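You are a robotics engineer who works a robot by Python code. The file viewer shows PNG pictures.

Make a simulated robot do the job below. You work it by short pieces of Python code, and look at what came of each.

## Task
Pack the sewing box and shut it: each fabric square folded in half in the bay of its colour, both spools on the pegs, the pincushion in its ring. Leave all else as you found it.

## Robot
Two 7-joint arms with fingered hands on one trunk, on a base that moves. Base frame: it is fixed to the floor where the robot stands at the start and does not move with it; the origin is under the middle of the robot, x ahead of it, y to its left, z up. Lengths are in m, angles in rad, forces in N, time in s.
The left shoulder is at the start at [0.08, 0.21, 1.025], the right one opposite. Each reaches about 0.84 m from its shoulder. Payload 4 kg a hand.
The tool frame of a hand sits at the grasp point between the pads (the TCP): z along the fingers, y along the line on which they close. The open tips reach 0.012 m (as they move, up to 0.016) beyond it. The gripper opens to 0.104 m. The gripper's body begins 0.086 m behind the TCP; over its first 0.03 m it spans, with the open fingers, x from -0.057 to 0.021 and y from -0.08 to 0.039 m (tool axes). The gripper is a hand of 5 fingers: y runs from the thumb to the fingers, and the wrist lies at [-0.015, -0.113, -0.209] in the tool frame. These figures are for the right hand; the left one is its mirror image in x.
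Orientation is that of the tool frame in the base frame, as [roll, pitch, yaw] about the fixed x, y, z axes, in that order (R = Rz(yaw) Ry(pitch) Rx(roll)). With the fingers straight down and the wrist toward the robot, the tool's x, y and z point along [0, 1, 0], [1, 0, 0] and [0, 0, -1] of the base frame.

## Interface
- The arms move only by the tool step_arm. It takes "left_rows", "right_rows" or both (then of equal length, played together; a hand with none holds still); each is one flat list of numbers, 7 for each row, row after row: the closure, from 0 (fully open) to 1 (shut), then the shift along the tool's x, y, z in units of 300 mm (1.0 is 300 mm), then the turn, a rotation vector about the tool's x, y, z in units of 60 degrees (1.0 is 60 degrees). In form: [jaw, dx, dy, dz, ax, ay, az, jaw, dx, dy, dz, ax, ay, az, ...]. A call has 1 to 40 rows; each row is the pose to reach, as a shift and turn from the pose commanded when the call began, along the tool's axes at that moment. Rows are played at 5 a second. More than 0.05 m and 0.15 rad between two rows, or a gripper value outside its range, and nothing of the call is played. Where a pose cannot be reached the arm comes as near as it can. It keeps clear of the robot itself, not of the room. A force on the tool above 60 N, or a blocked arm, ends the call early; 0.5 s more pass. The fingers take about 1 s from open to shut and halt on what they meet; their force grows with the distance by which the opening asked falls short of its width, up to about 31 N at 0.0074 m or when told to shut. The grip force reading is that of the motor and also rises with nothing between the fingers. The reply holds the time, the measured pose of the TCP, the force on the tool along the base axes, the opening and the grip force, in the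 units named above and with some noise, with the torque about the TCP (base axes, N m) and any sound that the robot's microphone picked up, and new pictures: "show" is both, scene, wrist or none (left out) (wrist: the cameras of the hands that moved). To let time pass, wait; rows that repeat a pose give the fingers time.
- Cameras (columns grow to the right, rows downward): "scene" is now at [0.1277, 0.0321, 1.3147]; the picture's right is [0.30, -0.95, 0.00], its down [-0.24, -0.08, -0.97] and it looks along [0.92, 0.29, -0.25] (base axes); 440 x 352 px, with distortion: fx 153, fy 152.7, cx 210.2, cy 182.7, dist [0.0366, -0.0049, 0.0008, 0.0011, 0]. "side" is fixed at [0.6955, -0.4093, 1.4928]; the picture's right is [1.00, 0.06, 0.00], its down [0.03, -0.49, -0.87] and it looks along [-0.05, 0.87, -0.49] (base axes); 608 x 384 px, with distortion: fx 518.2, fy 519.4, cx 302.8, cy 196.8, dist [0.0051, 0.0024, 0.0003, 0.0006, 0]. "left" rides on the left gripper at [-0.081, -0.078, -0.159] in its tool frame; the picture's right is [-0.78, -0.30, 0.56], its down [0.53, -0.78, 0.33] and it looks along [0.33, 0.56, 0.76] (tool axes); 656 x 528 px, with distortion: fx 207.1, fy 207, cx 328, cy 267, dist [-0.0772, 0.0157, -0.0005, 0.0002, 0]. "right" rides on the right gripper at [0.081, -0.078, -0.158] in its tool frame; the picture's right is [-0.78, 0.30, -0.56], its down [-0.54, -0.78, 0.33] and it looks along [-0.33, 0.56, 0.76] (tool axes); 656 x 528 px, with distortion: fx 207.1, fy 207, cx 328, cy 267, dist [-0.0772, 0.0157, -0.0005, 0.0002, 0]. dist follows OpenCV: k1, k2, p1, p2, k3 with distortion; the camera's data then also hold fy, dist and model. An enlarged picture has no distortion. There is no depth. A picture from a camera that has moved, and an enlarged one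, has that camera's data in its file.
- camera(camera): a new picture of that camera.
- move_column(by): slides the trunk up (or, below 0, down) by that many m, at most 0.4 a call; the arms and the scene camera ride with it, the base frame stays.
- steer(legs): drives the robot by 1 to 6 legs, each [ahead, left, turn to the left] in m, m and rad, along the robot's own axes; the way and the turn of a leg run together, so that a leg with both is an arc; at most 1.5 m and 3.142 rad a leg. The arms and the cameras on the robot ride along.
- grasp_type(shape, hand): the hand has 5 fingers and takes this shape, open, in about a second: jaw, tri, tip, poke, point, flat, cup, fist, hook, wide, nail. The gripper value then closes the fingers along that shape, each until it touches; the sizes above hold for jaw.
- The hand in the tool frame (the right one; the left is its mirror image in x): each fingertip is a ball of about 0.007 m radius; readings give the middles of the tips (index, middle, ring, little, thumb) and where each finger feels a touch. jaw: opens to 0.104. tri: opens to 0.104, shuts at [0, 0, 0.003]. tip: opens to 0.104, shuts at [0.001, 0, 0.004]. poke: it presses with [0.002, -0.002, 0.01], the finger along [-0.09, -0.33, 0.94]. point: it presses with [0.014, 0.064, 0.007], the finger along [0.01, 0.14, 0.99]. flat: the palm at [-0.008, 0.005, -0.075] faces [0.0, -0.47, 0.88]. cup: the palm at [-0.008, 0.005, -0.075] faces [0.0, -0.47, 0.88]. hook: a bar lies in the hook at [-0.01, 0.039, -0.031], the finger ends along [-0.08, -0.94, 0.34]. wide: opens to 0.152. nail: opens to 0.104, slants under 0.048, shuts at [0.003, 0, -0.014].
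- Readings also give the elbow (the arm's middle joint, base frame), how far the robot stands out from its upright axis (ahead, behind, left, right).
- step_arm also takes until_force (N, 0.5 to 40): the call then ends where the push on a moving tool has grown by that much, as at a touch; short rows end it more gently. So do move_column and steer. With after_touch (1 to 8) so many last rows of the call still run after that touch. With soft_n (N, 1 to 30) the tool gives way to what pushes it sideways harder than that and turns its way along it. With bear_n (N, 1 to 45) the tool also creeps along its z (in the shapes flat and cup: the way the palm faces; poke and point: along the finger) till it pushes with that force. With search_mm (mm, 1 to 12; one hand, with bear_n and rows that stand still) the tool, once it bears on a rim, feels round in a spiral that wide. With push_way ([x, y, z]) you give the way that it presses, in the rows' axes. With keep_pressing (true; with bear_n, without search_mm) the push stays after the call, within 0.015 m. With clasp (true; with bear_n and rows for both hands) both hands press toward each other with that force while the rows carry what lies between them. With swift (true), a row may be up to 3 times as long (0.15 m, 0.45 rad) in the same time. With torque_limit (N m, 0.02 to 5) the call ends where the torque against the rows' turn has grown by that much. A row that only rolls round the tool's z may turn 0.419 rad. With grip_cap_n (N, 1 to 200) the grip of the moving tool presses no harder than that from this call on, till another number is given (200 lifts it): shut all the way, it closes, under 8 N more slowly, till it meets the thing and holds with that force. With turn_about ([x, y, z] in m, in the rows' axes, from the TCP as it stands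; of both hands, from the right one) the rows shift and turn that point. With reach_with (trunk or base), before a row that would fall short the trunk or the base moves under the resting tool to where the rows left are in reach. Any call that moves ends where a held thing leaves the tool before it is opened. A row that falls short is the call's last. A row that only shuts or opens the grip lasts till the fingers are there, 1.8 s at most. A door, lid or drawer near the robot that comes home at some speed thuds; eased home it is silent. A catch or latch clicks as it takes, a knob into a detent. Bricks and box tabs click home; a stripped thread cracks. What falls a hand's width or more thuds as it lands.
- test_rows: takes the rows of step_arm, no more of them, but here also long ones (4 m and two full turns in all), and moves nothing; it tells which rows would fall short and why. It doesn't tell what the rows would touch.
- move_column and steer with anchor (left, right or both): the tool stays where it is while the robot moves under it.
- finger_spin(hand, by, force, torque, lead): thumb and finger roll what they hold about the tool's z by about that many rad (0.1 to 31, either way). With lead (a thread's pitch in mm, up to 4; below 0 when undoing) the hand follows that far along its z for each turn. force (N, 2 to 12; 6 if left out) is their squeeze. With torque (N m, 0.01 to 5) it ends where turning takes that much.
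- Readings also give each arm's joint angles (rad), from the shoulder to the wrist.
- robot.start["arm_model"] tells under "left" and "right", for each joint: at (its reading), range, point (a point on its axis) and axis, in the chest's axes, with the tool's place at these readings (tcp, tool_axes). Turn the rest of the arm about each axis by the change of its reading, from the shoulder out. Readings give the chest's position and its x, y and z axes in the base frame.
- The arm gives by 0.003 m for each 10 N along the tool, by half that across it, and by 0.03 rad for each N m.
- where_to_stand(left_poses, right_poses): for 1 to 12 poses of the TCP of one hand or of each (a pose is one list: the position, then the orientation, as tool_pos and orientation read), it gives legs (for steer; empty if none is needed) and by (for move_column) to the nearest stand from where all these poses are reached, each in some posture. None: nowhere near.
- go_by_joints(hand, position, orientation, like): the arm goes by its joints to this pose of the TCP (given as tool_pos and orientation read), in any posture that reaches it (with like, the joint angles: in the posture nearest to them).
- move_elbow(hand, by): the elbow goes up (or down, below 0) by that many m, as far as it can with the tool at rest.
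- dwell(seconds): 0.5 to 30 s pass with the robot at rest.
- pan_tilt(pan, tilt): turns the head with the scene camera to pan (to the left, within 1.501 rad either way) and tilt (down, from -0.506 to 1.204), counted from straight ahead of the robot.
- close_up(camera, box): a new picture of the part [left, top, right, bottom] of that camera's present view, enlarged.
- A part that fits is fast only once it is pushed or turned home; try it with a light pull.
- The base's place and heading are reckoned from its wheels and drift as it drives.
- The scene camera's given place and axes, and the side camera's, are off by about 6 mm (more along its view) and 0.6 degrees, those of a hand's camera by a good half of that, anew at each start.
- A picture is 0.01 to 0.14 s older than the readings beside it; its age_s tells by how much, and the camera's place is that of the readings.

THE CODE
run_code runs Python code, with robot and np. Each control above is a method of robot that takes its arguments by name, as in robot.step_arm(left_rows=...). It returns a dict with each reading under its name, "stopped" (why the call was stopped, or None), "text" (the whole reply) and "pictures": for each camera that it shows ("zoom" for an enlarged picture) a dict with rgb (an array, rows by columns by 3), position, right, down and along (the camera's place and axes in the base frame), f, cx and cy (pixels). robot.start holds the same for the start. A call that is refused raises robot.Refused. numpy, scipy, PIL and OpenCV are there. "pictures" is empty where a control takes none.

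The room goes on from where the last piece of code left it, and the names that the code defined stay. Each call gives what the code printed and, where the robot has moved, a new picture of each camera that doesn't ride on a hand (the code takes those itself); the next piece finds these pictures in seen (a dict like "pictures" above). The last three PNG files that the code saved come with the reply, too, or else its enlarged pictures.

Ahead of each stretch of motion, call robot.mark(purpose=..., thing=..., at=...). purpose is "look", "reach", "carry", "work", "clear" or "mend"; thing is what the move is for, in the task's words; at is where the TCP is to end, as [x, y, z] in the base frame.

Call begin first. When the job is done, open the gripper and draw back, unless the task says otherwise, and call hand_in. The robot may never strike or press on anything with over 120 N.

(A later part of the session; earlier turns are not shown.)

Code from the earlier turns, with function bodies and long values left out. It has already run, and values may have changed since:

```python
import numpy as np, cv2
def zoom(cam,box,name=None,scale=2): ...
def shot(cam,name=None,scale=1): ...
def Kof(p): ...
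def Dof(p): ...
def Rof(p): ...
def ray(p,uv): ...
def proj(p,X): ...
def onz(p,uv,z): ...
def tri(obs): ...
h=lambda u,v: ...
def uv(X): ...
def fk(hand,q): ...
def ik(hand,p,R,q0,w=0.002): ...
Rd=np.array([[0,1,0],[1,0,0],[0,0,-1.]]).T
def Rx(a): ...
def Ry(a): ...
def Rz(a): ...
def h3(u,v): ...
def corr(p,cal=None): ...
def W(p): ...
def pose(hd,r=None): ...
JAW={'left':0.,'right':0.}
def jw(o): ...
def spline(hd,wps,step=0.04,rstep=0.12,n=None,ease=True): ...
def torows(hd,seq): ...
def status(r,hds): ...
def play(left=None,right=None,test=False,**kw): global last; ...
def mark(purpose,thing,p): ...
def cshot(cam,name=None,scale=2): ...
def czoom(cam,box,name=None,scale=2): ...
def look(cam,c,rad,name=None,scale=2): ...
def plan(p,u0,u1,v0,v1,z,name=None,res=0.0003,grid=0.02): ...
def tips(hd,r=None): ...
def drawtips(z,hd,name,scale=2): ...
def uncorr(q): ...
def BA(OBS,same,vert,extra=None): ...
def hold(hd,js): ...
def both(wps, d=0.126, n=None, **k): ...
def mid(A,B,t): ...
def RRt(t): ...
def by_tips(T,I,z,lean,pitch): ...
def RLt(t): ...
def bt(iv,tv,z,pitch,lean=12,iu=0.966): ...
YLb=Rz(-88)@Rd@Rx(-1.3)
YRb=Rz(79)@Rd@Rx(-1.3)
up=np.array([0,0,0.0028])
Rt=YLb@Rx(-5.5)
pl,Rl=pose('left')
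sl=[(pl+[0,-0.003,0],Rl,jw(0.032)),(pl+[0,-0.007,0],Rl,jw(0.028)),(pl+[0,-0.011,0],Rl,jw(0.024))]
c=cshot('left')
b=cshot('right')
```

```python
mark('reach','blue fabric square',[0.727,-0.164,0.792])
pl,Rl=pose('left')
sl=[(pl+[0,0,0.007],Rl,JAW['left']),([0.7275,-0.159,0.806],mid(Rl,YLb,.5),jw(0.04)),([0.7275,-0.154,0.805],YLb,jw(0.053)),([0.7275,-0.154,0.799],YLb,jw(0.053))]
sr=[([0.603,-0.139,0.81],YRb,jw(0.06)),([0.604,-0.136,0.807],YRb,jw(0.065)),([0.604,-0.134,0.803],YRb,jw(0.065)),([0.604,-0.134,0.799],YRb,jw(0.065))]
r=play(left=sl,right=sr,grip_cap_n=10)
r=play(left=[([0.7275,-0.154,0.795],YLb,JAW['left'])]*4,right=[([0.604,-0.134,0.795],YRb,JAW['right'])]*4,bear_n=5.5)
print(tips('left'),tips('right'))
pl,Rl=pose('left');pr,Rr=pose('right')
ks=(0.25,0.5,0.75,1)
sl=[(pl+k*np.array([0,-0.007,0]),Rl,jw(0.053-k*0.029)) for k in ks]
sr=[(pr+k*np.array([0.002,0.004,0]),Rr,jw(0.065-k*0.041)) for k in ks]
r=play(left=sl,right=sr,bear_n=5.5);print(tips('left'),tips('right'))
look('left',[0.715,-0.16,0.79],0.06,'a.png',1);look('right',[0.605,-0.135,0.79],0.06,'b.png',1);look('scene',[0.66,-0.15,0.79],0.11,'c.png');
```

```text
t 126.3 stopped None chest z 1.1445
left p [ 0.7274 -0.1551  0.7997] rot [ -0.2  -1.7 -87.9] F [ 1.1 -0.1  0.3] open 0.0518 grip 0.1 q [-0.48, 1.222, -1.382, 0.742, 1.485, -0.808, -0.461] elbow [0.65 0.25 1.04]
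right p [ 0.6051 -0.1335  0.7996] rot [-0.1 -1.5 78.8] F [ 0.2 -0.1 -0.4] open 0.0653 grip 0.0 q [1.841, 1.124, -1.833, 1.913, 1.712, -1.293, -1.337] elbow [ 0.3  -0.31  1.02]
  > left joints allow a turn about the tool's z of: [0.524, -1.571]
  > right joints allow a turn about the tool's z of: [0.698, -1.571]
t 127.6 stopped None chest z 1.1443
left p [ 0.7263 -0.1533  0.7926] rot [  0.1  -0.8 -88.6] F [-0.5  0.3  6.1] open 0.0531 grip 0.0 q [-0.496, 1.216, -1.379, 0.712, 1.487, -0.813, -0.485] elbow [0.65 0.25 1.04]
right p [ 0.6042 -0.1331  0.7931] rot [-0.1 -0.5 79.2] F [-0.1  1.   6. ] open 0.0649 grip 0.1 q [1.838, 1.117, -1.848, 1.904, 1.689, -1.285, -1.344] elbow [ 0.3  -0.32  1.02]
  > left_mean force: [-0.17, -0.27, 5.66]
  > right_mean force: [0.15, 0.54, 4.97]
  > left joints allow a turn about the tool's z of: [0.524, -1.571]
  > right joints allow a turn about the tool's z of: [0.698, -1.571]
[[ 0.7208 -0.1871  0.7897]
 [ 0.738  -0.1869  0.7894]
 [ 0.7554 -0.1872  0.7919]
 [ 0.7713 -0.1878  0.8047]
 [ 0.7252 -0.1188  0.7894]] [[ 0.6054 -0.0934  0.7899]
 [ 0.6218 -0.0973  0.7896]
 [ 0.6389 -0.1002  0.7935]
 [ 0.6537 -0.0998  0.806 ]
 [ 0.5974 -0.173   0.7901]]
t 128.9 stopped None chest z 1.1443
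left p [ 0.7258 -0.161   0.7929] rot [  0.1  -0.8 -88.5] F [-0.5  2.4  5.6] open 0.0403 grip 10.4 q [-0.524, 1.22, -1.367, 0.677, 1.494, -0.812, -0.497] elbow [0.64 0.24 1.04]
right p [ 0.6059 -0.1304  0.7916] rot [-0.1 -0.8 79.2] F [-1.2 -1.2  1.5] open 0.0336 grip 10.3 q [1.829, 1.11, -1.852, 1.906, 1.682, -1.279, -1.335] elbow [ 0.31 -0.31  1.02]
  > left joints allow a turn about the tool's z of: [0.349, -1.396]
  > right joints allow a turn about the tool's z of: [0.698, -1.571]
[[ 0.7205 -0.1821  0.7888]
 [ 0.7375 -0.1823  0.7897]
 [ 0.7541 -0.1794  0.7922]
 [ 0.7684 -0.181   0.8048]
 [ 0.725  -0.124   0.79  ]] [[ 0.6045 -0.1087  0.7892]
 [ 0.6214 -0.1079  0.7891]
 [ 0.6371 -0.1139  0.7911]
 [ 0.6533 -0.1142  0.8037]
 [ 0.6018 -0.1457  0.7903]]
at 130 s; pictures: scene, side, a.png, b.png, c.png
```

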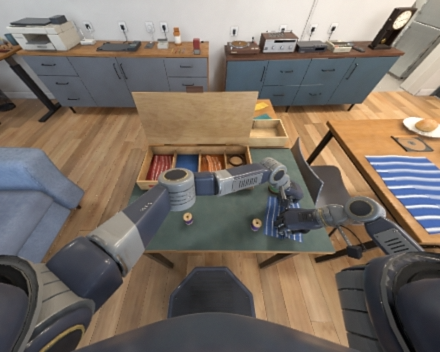

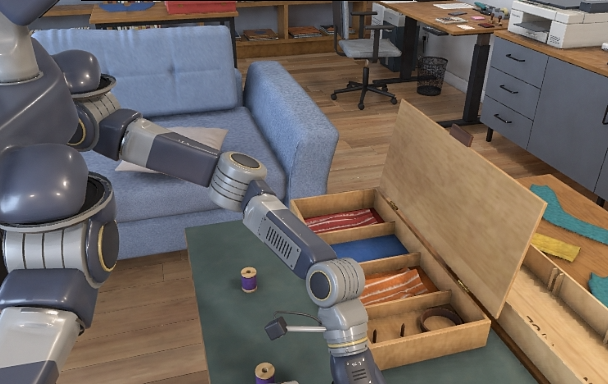

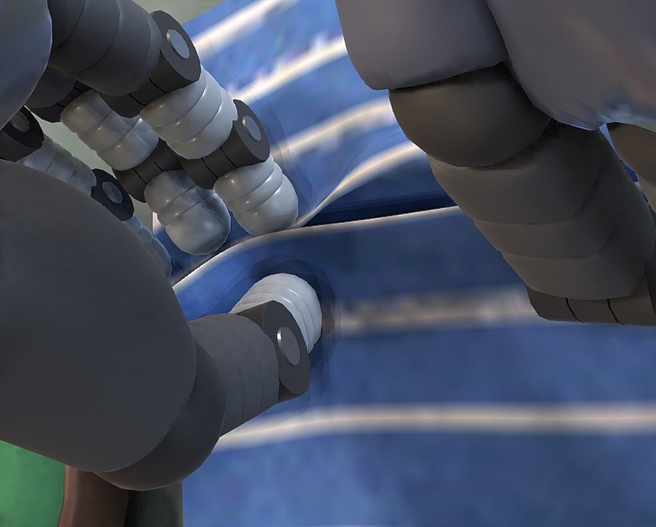

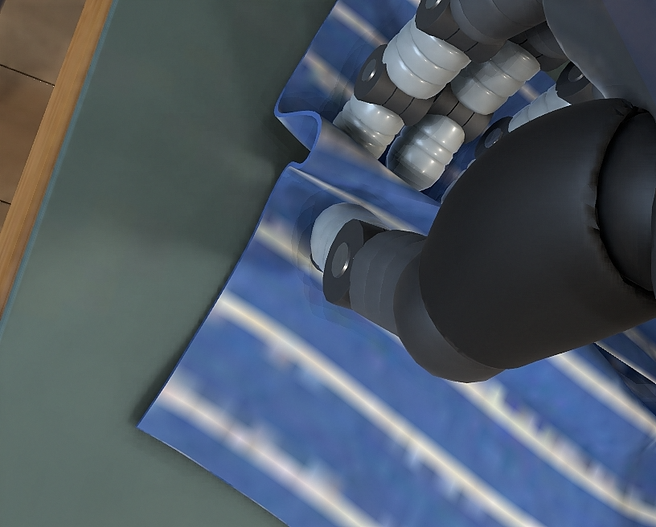

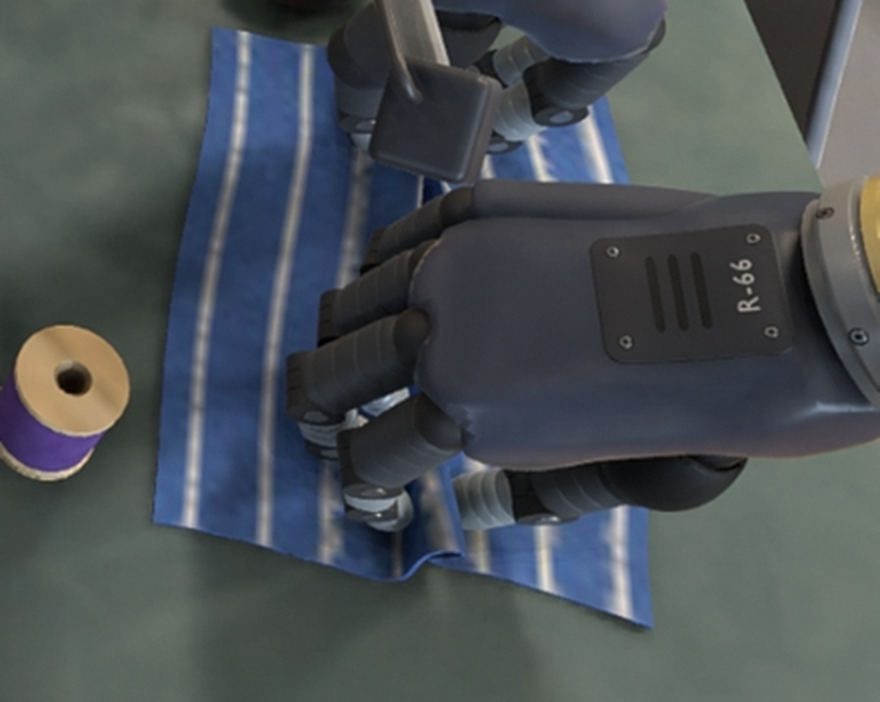

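```python
js=[jw(o) for o in (0.013,0.004,0.004,0.004)]
r=play(left=hold('left',js),right=hold('right',js),bear_n=2.5,grip_cap_n=8)
print(np.array(r['left_fingertips'])[[0,1,4]],np.array(r['right_fingertips'])[[0,1,4]])
look('left',[0.72,-0.16,0.79],0.04,'a.png',1);look('right',[0.605,-0.13,0.79],0.045,'b.png',1);
```

```text
t 131.4 stopped None chest z 1.1444
left p [ 0.726  -0.1608  0.7929] rot [  0.2  -1.1 -88.6] F [-0.   1.1  1.6] open 0.0032 grip 2.3 q [-0.52, 1.218, -1.367, 0.682, 1.491, -0.81, -0.497] elbow [0.64 0.24 1.04]
right p [ 0.606  -0.13    0.7917] rot [ 0.  -1.1 79.3] F [0.2 1.6 3.5] open 0.012 grip 8.0 q [1.831, 1.108, -1.852, 1.906, 1.686, -1.281, -1.339] elbow [ 0.3  -0.31  1.02]
  > left_mean force: [0.0, -0.02, 3.17]
  > right_mean force: [-0.16, 1.2, 2.07]
  > left joints allow a turn about the tool's z of: [0.349, -1.571]
  > right joints allow a turn about the tool's z of: [0.698, -1.396]
[[-0.006   0.0055  0.0044]
 [ 0.0108  0.005   0.0025]
 [ 0.0003 -0.0104  0.0015]] [[ 0.0057  0.0098  0.0028]
 [-0.011   0.0129  0.0025]
 [ 0.0012 -0.0047  0.0002]]
at 132 s; pictures: scene, side, a.png, b.png
```

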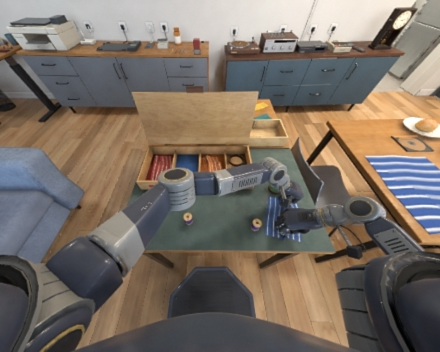

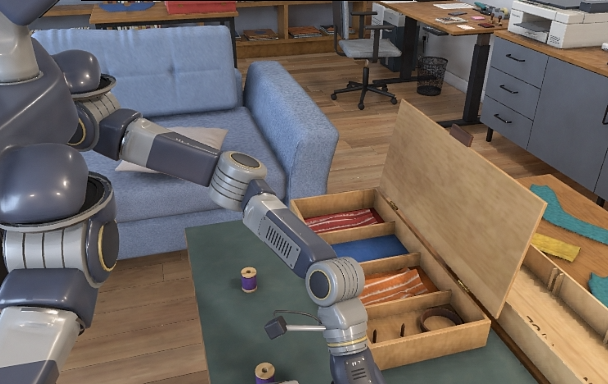

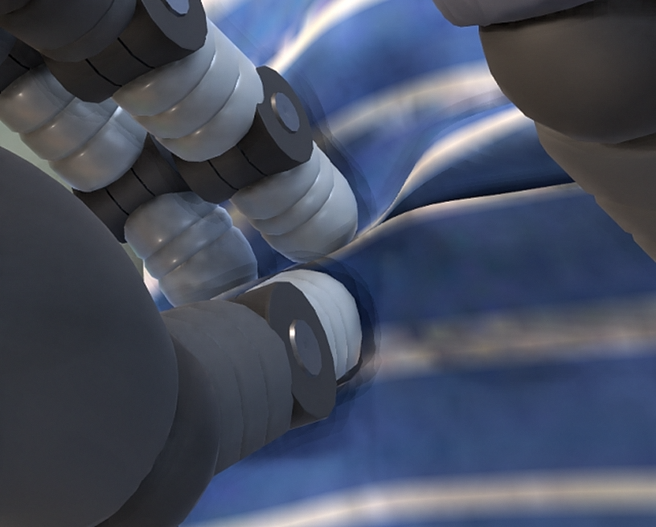

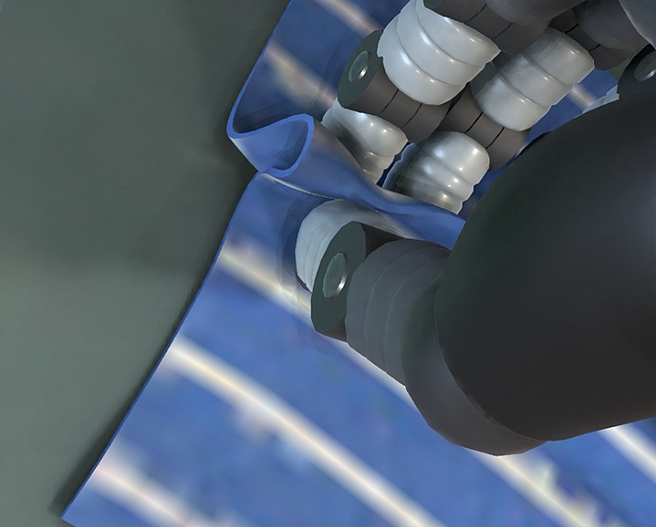

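```python
r=play(left=hold('left',[jw(0.0006)]*2),grip_cap_n=7)
print(np.array(r['left_fingertips'])[[0,1,4]])
mark('work','blue fabric square',[0.729,-0.15,0.87])
pl,Rl=pose('left');pr,Rr=pose('right')
sl=spline('left',[([0.726,-0.160,0.81],Rl,None),([0.730,-0.148,0.87],Rl,None)],n=8)
sr=spline('right',[([0.606,-0.130,0.81],Rr,None),([0.604,-0.135,0.87],Rr,None)],n=8)
r=play(left=sl,right=sr)
print(np.array(r['left_fingertips'])[[0,1,4]],np.array(r['right_fingertips'])[[0,1,4]])
look('left',[0.70,-0.15,0.84],0.085,'a.png',1);look('right',[0.64,-0.14,0.84],0.09,'b.png',1);look('scene',[0.66,-0.14,0.83],0.11,'c.png');
```

```text
t 132.5 stopped None chest z 1.1444
left p [ 0.7275 -0.1595  0.7929] rot [  0.2  -1.1 -88.6] F [ 0.1 -0.1  2.6] open 0.0 grip 7.7 q [-0.52, 1.22, -1.367, 0.682, 1.491, -0.81, -0.497] elbow [0.64 0.24 1.04]
  > left_mean force: [-0.03, -0.2, 2.59]
  > right_mean force: [0.31, 1.08, 1.71]
  > left joints allow a turn about the tool's z of: [0.349, -1.571]
[[-0.006   0.0055  0.0044]
 [ 0.0112  0.0036  0.0045]
 [-0.0001 -0.0088  0.0029]]
t 134.6 stopped None chest z 1.1465
left p [ 0.7288 -0.1478  0.8699] rot [  0.2  -1.1 -88.5] F [0.1 1.3 0.1] open 0.0 grip 6.5 q [-0.426, 1.335, -1.363, 0.857, 1.478, -0.934, -0.367] elbow [0.66 0.26 1.07]
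right p [ 0.6044 -0.1327  0.8677] rot [ 0.  -1.1 79.3] F [ 0.4 -0.7 -0.1] open 0.0107 grip 7.8 q [1.81, 1.236, -1.651, 2.005, 1.847, -1.389, -1.216] elbow [ 0.31 -0.33  1.05]
  > left joints allow a turn about the tool's z of: [0.524, -1.745]
  > right joints allow a turn about the tool's z of: [0.349, -1.745]
[[-0.0073  0.0041  0.004 ]
 [ 0.01    0.0032  0.0045]
 [-0.0001 -0.0081  0.0033]] [[ 0.0063  0.0089  0.0038]
 [-0.0113  0.0099  0.0033]
 [ 0.0012 -0.0047  0.0002]]
at 135 s; pictures: scene, side, a.png, b.png, c.png
```

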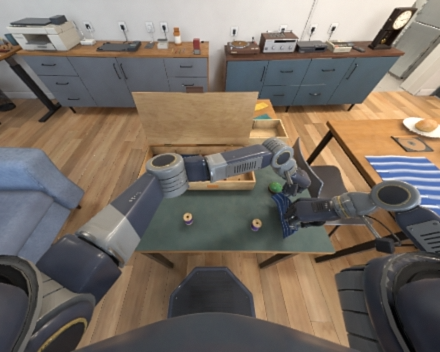

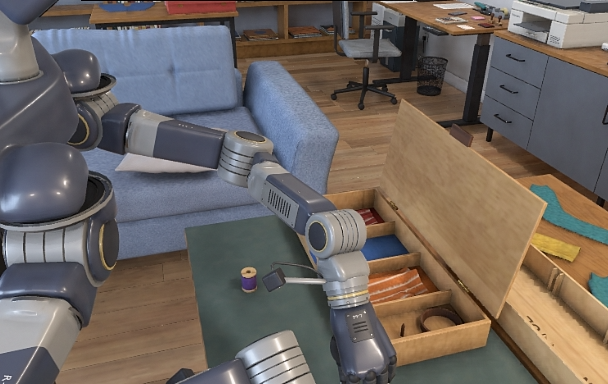

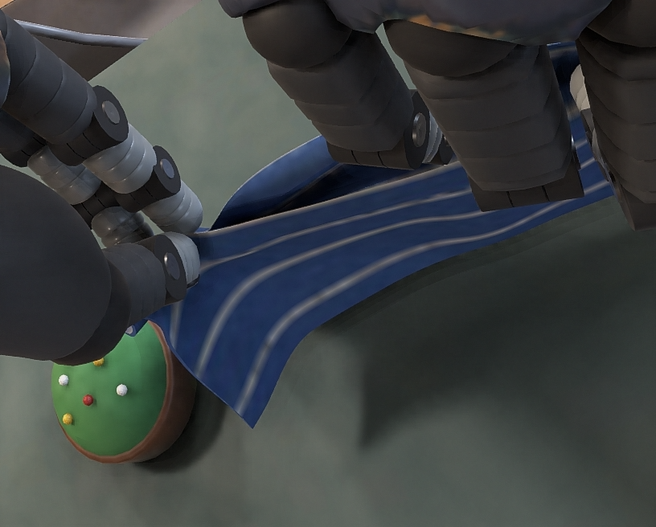

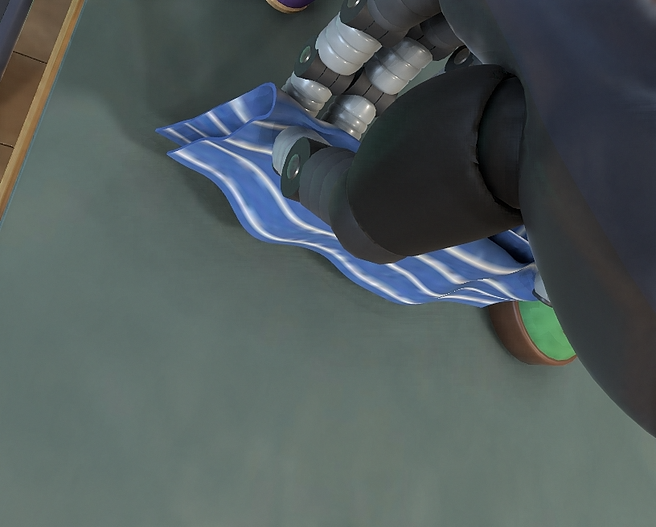

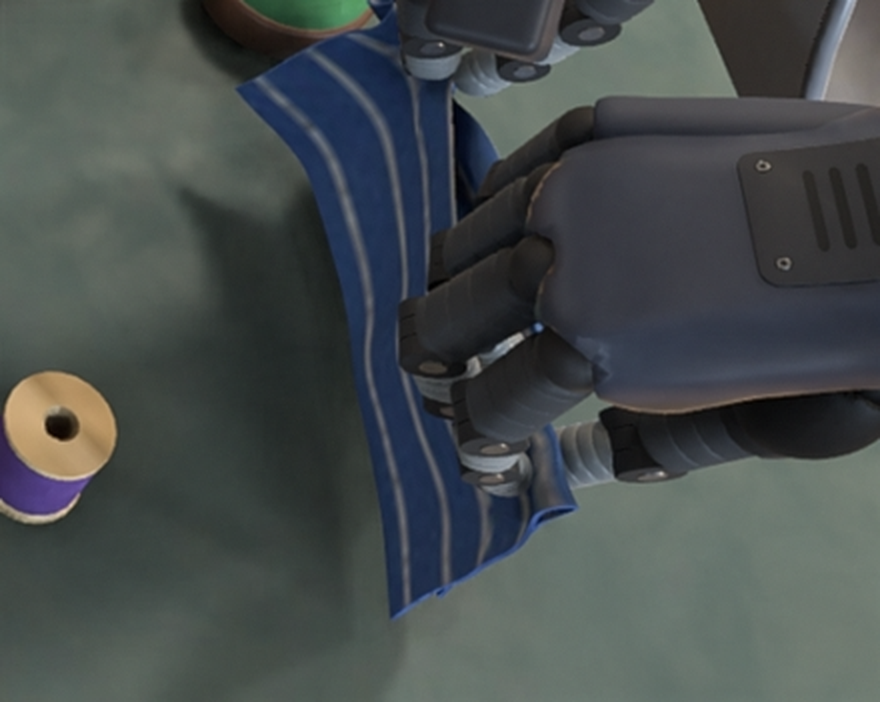

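```python
RL4=Ry(-8)@Rz(-78)@Rd;RR4=Rz(80)@Rd
pl,Rl=pose('left');pr,Rr=pose('right')
wp=[(0.612,-0.11,0.925,mid(Rl,RL4,.1),mid(Rr,RR4,.1),None),(0.70,0.06,0.955,mid(Rl,RL4,.5),mid(Rr,RR4,.5),None),(0.83,0.24,0.95,RL4,RR4,None),(0.853,0.272,0.915,RL4,RR4,None)]
S=both(wp,d=0.126,step=0.028)
t=play(**S,test=True)
if 'every row is in reach' in t['text']:
    mark('carry','blue fabric square',[0.979,0.272,0.915])
    r=play(**S)
    print(np.array(r['left_fingertips'])[[0,1,4]],np.array(r['right_fingertips'])[[0,1,4]])
    a=look('left',[0.93,0.272,0.86],0.11,'a.png',1);b=look('right',[0.89,0.272,0.86],0.11,'b.png',1);c=look('side',[0.92,0.272,0.86],0.14,'c.png');
```

```text
22 rows: every row is in reach
left fingertips at the last pose, as now bent (base frame): [[0.831, 0.572, 0.909], [0.845, 0.582, 0.911], [0.858, 0.594, 0.917], [0.869, 0.6, 0.931], [0.831, 0.586, 0.91]]
right fingertips at the last pose, as now bent (base frame): [[0.71, 0.544, 0.912], [0.727, 0.547, 0.912], [0.744, 0.547, 0.914], [0.758, 0.551, 0.927], [0.717, 0.531, 0.915]]
t 140.6 stopped None chest z 1.1469
left p [0.9791 0.2741 0.9142] rot [  7.8  -1.8 -77.9] F [-0.6 -0.1  0.5] open 0.0 grip 6.7 q [0.358, 1.375, -1.152, 0.703, 1.677, -1.262, -1.189] elbow [0.66 0.49 1.08]
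right p [0.8545 0.2684 0.9145] rot [-0.2  0.1 79.9] F [ 0.9  0.4 -0.1] open 0.0107 grip 7.3 q [0.089, 1.47, -1.477, 1.044, 1.735, -1.023, -0.524] elbow [ 0.69 -0.1   1.12]
  > left joints allow a turn about the tool's z of: [0.349, -1.396]
  > right joints allow a turn about the tool's z of: [2.269, -0.873]
[[-0.0073  0.0041  0.004 ]
 [ 0.01    0.0032  0.0045]
 [-0.0001 -0.0081  0.0033]] [[ 0.0063  0.0089  0.0038]
 [-0.0113  0.0099  0.0033]
 [ 0.0012 -0.0047  0.0002]]
at 141 s; pictures: scene, side, a.png, b.png, c.png
```

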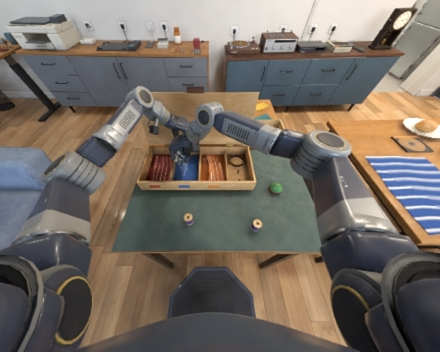

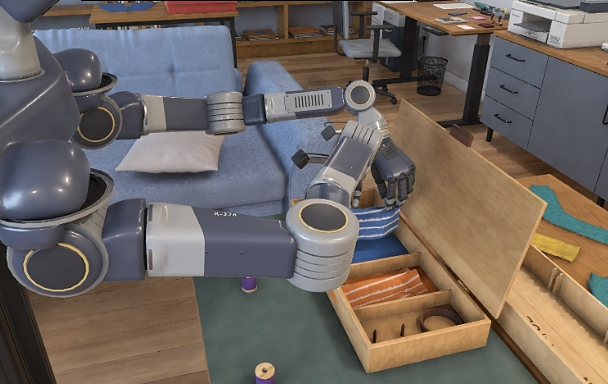

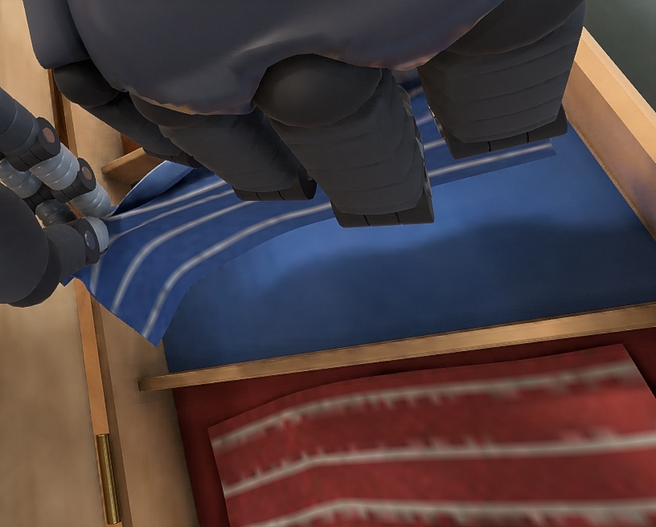

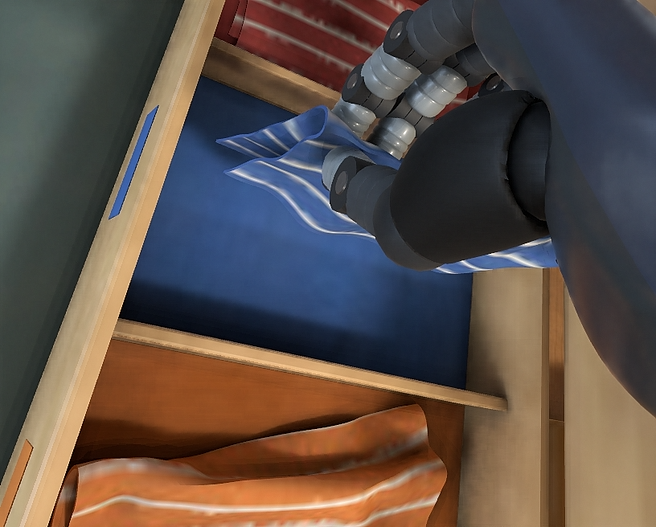

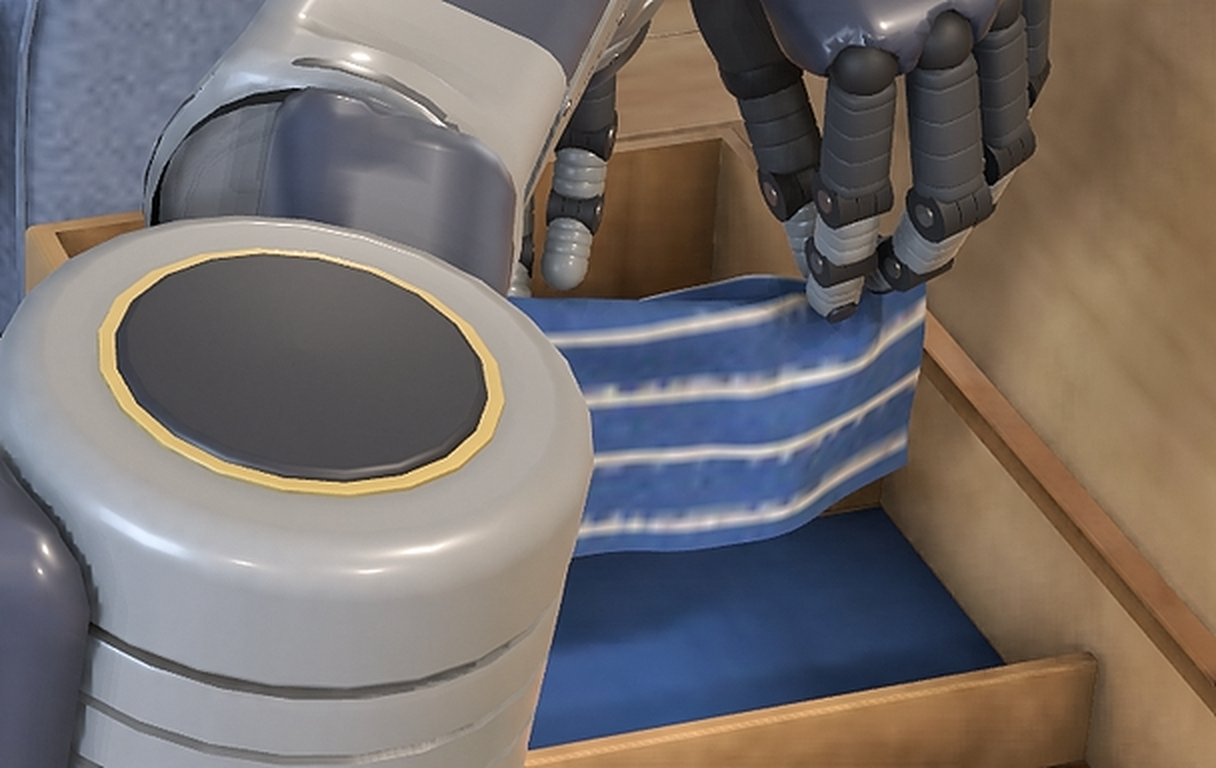

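```python
import inspect
print(pose('left'),pose('right'),JAW)
a=look('side',[0.92,0.274,0.85],0.16,'a.png')
b=look('scene',[0.92,0.274,0.85],0.16,'b.png')
c=cshot('left','c.png')
```

```text
(array([0.9791, 0.2741, 0.9142]), array([[ 0.9677,  0.2101,  0.1391],
       [ 0.2124, -0.9772, -0.0018],
       [ 0.1356,  0.0313, -0.9903]])) (array([0.8545, 0.2684, 0.9145]), array([[-0.9845,  0.1755,  0.0037],
       [ 0.1755,  0.9845, -0.0023],
       [-0.004 , -0.0016, -1.    ]])) {'left': 0.9942307692307693, 'right': 0.9615384615384616}
at 141 s; pictures: a.png, b.png, c.png
```

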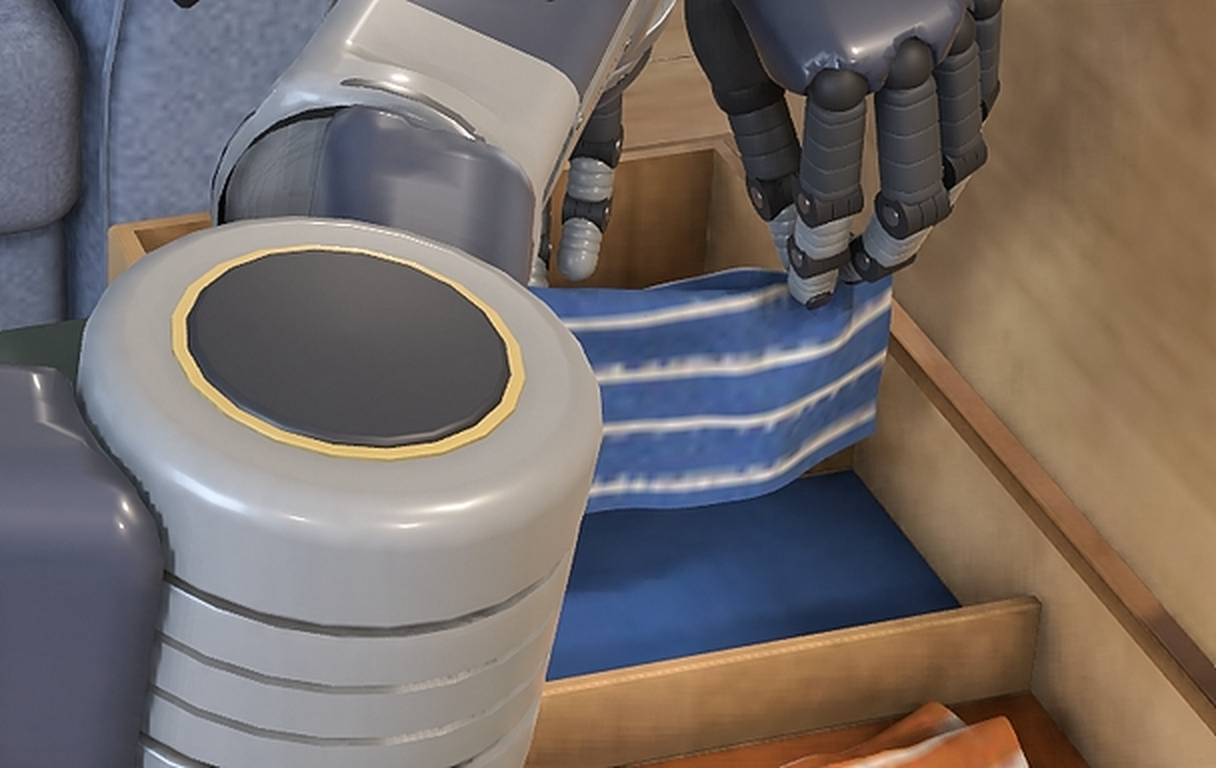

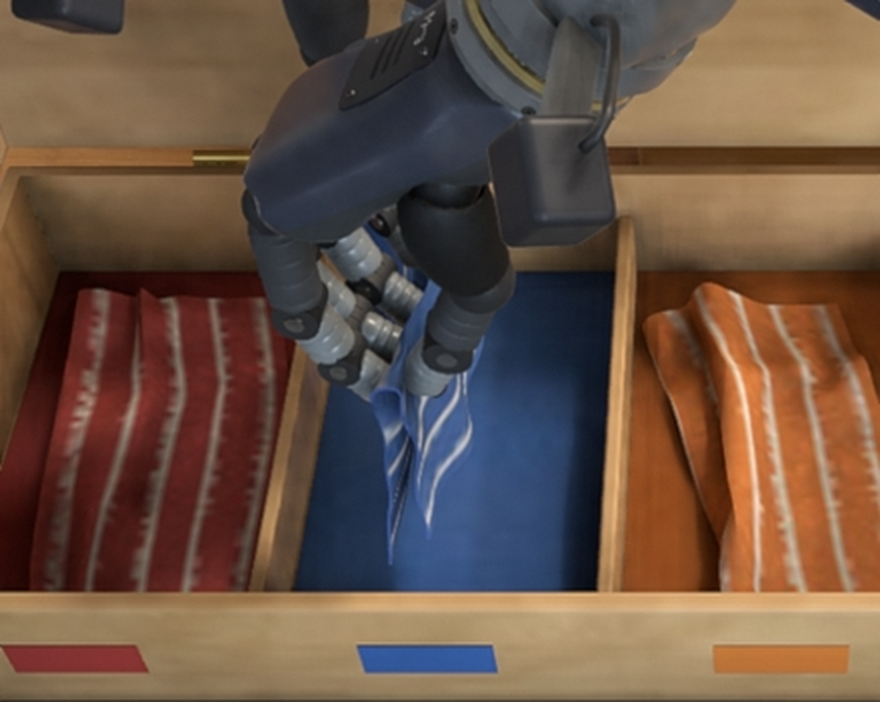

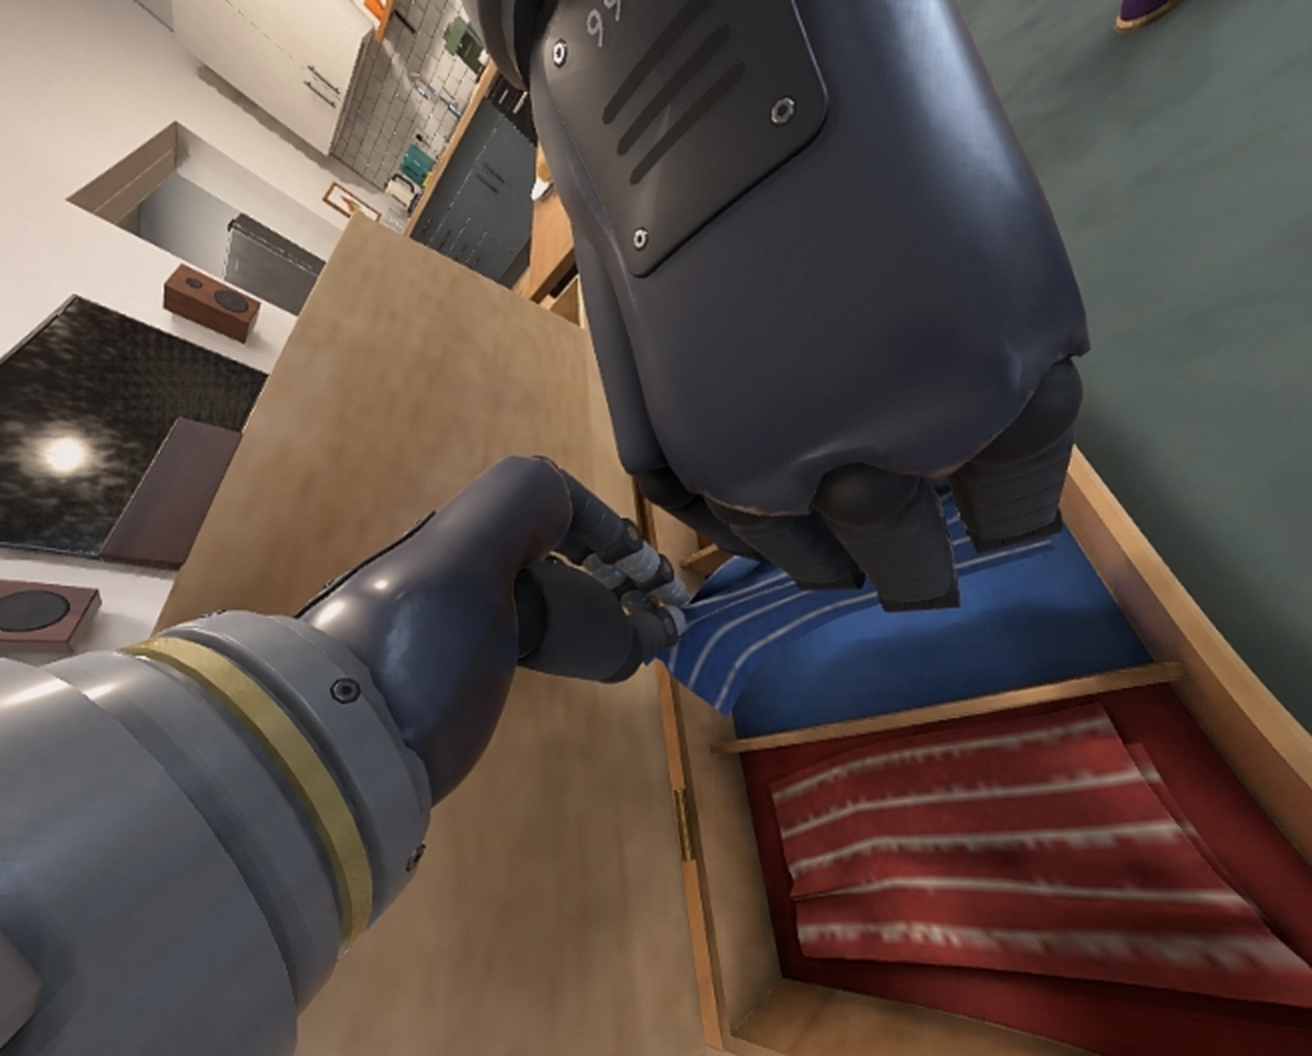

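```python
def RLb(t):return Rx(t)@RL4
def RRb(t):return Rx(t)@RR4
wp=[(0.851,0.303,0.902,0),(0.849,0.319,0.874,2),(0.848,0.312,0.850,5),(0.848,0.288,0.826,10),(0.848,0.260,0.808,14)]
wl=[([u+0.1255,v+0.003,z],RLb(t),None) for u,v,z,t in wp];wr=[([u,v-0.001,z],RRb(t),None) for u,v,z,t in wp]
n=14
S=dict(left=spline('left',wl,n=n),right=spline('right',wr,n=n))
r=play(test=True,**S)
```

```text
14 rows: every row is in reach
left fingertips at the last pose, as now bent (base frame): [[0.829, 0.562, 0.801], [0.843, 0.57, 0.804], [0.857, 0.58, 0.812], [0.869, 0.583, 0.826], [0.829, 0.575, 0.806]]
right fingertips at the last pose, as now bent (base frame): [[0.706, 0.533, 0.808], [0.723, 0.537, 0.808], [0.74, 0.537, 0.809], [0.756, 0.538, 0.821], [0.714, 0.52, 0.808]]
at 141 s; pictures: scene, side
```

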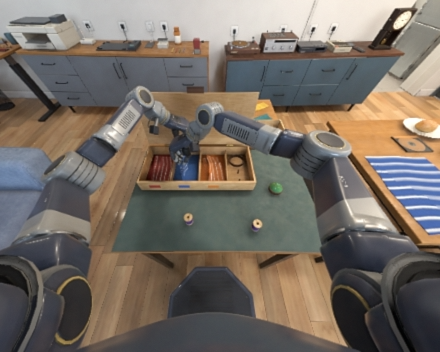

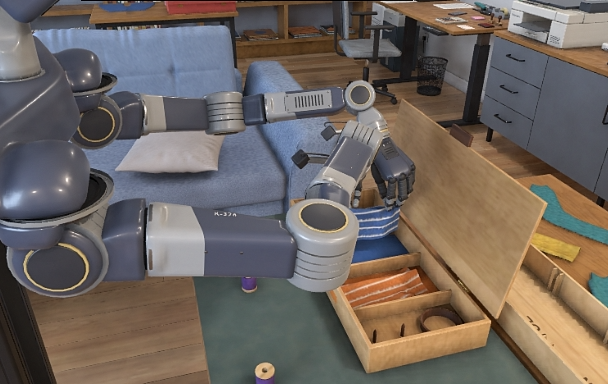

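```python
mark('carry','blue fabric square',[0.848,0.259,0.808])
r=play(**S)
a=look('side',[0.92,0.274,0.81],0.14,'a.png')
b=look('scene',[0.92,0.274,0.81],0.14,'b.png')
c=look('left',[0.92,0.28,0.80],0.12,'c.png')
```

```text
t 144.9 stopped None chest z 1.1441
left p [0.9736 0.2616 0.8071] rot [ 11.   12.  -78.1] F [ 0.8 -0.1 -0.5] open 0.0 grip 7.2 q [0.243, 1.283, -1.323, 0.66, 1.499, -1.119, -1.136] elbow [0.66 0.45 1.05]
right p [0.8474 0.2605 0.8094] rot [  2.8 -13.4  79.7] F [ 0.3  0.5 -1.2] open 0.0107 grip 7.4 q [0.222, 1.136, -1.457, 1.045, 1.812, -0.785, -0.869] elbow [ 0.65 -0.13  1.01]
  > left joints allow a turn about the tool's z of: [0.349, -1.396]
  > right joints allow a turn about the tool's z of: [0.175, -0.873]
at 148 s; pictures: scene, side, a.png, b.png, c.png
```

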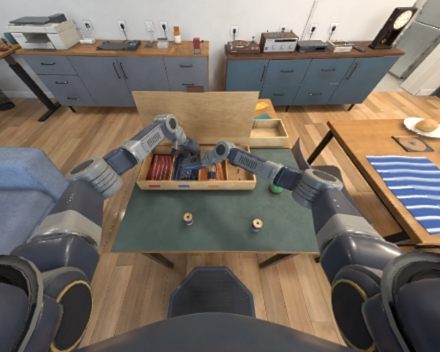

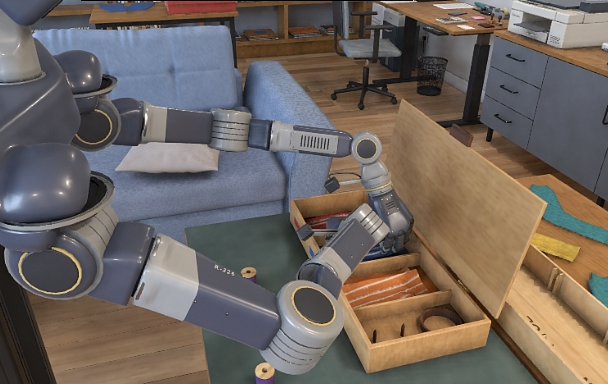

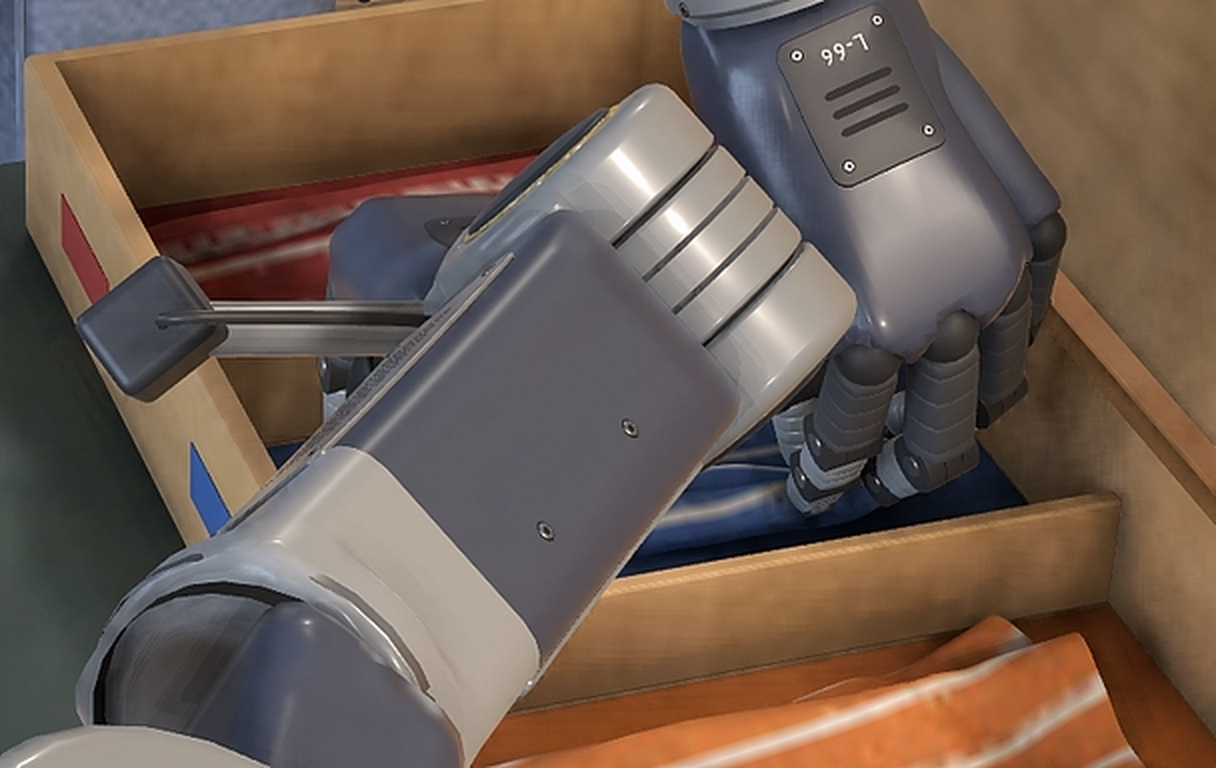

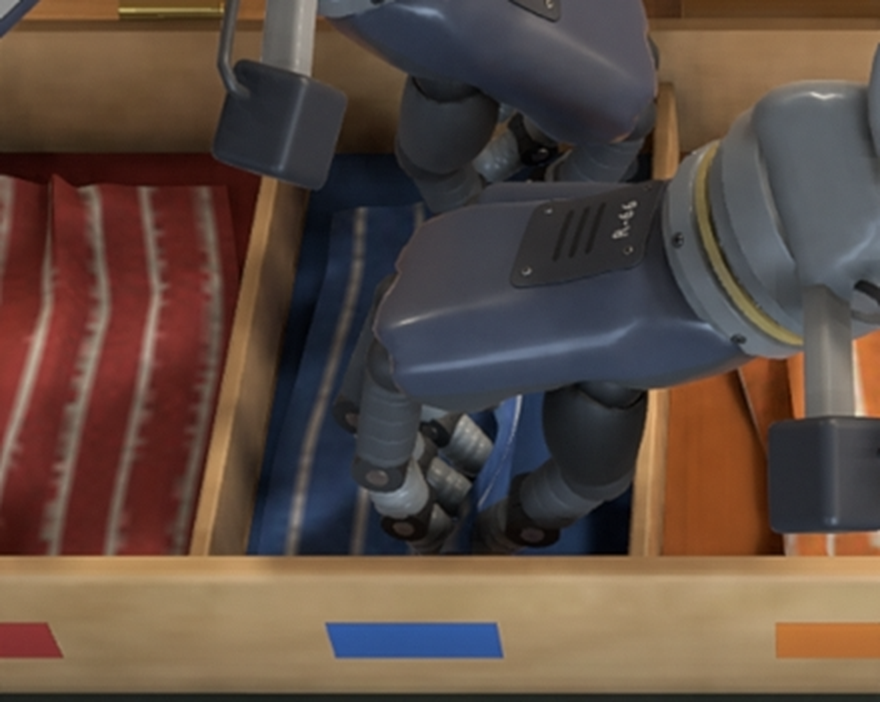

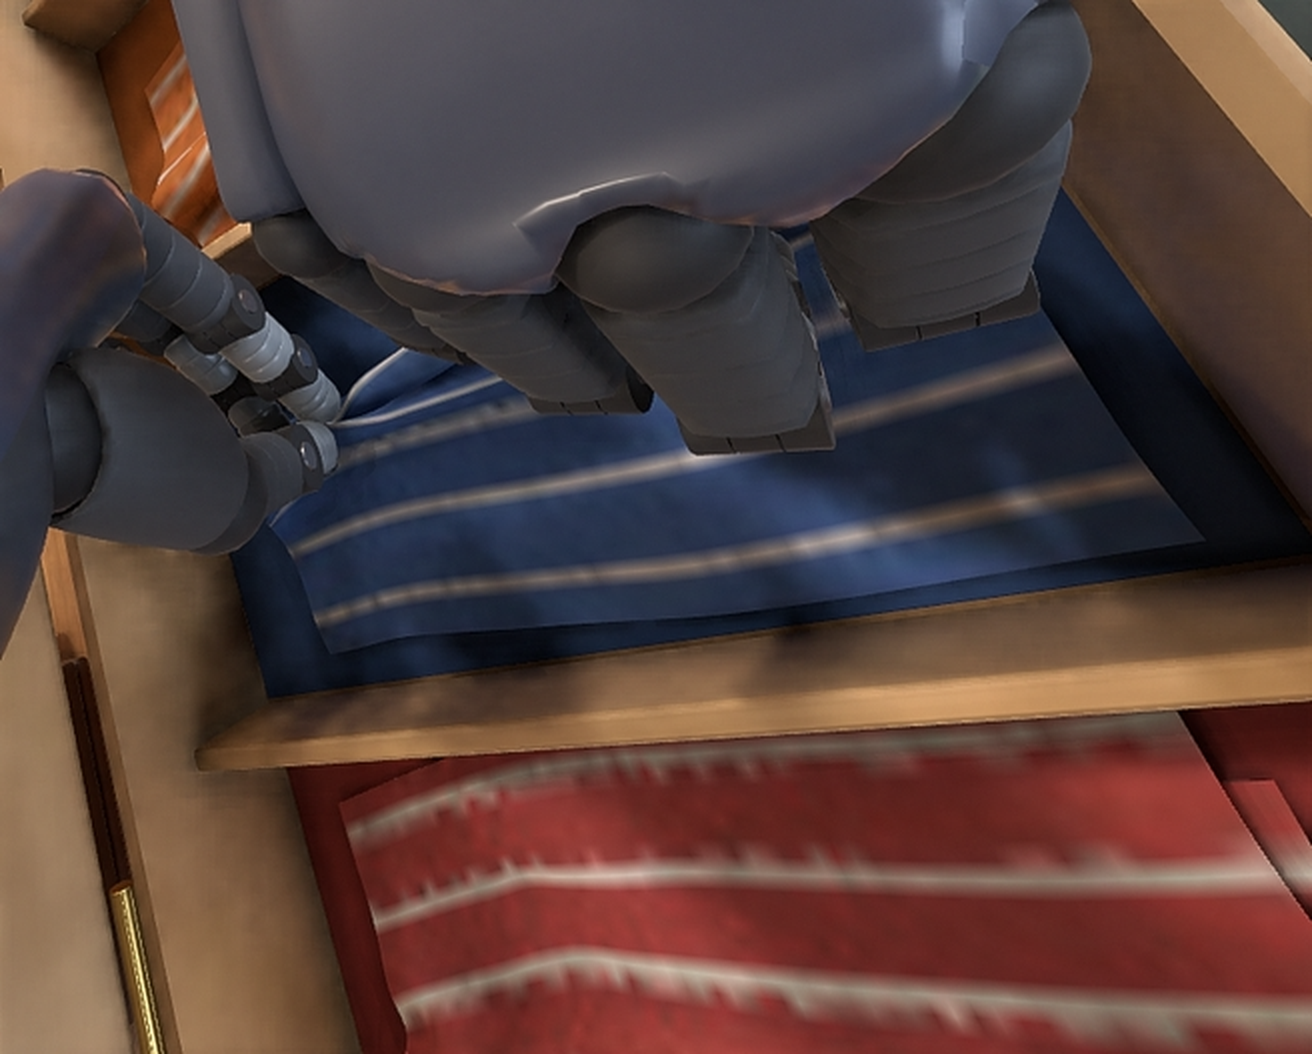

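```python
wl=[([0.9735,0.262,0.808],RLb(14),jw(0.016)),([0.9735,0.257,0.814],RLb(13),jw(0.022)),([0.972,0.247,0.830],RLb(10),jw(0.024)),([0.968,0.247,0.86],RLb(5),None),([0.96,0.265,0.905],RLb(0),jw(0.03))]
wr=[([0.848,0.259,0.808],RRb(14),jw(0.022)),([0.848,0.252,0.812],RRb(13),jw(0.028)),([0.848,0.240,0.826],RRb(10),jw(0.03)),([0.846,0.232,0.862],RRb(5),None),([0.815,0.195,0.91],RRb(0),jw(0.04))]
def seq(hd,w):
    p,R=pose(hd)
    out=[(np.array(w[0][0]),w[0][1],w[0][2])]*2
    j=w[0][2];prev=out[-1]
    for (p,R,jj),k in zip(w[1:],(2,2,2,3)):
        j=j if jj is None else jj;cur=(np.array(p),R,j)
        for i in range(1,k+1):
            t=i/k;out.append((prev[0]*(1-t)+cur[0]*t,mid(prev[1],cur[1],t),prev[2]*(1-t)+cur[2]*t))
        prev=cur
    return out
S=dict(left=seq('left',wl),right=seq('right',wr))
r=robot.test_rows(left_rows=torows('left',S['left']),right_rows=torows('right',S['right']));print(r['text'][:200])
if 'every row is in reach' in r['text']:
    mark('clear','blue fabric square',[0.96,0.265,0.905])
    r=play(**S)
    a=look('side',[0.92,0.274,0.80],0.13,'a.png')
    b=look('scene',[0.92,0.274,0.80],0.13,'b.png')
    c=look('left',[0.92,0.28,0.79],0.12,'c.png')
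```

```text
every row is in reach
left fingertips at the last pose, as now bent (base frame): [[0.816, 0.559, 0.9], [0.83, 0.569, 0.903], [0.843, 0.58, 0.909], [0.854, 0.586, 0.923], [0.816, 0.572, 0.902]]
right 
t 154.1 stopped None chest z 1.1458
left p [0.9586 0.2647 0.9065] rot [  7.5  -1.5 -77.9] F [ 0.2  0.5 -0.4] open 0.0285 grip 0.0 q [0.408, 1.34, -1.18, 0.841, 1.656, -1.244, -1.107] elbow [0.65 0.5  1.06]
right p [0.8131 0.1933 0.9102] rot [-0.2 -0.3 79.6] F [ 0.7 -0.4 -0.5] open 0.0379 grip 0.1 q [0.389, 1.449, -1.515, 1.395, 1.709, -1.002, -0.463] elbow [ 0.66 -0.19  1.11]
  > left joints allow a turn about the tool's z of: [0.524, -3.142]
  > right joints allow a turn about the tool's z of: [3.316, -1.571]
at 154 s; pictures: scene, side, a.png, b.png, c.png
```

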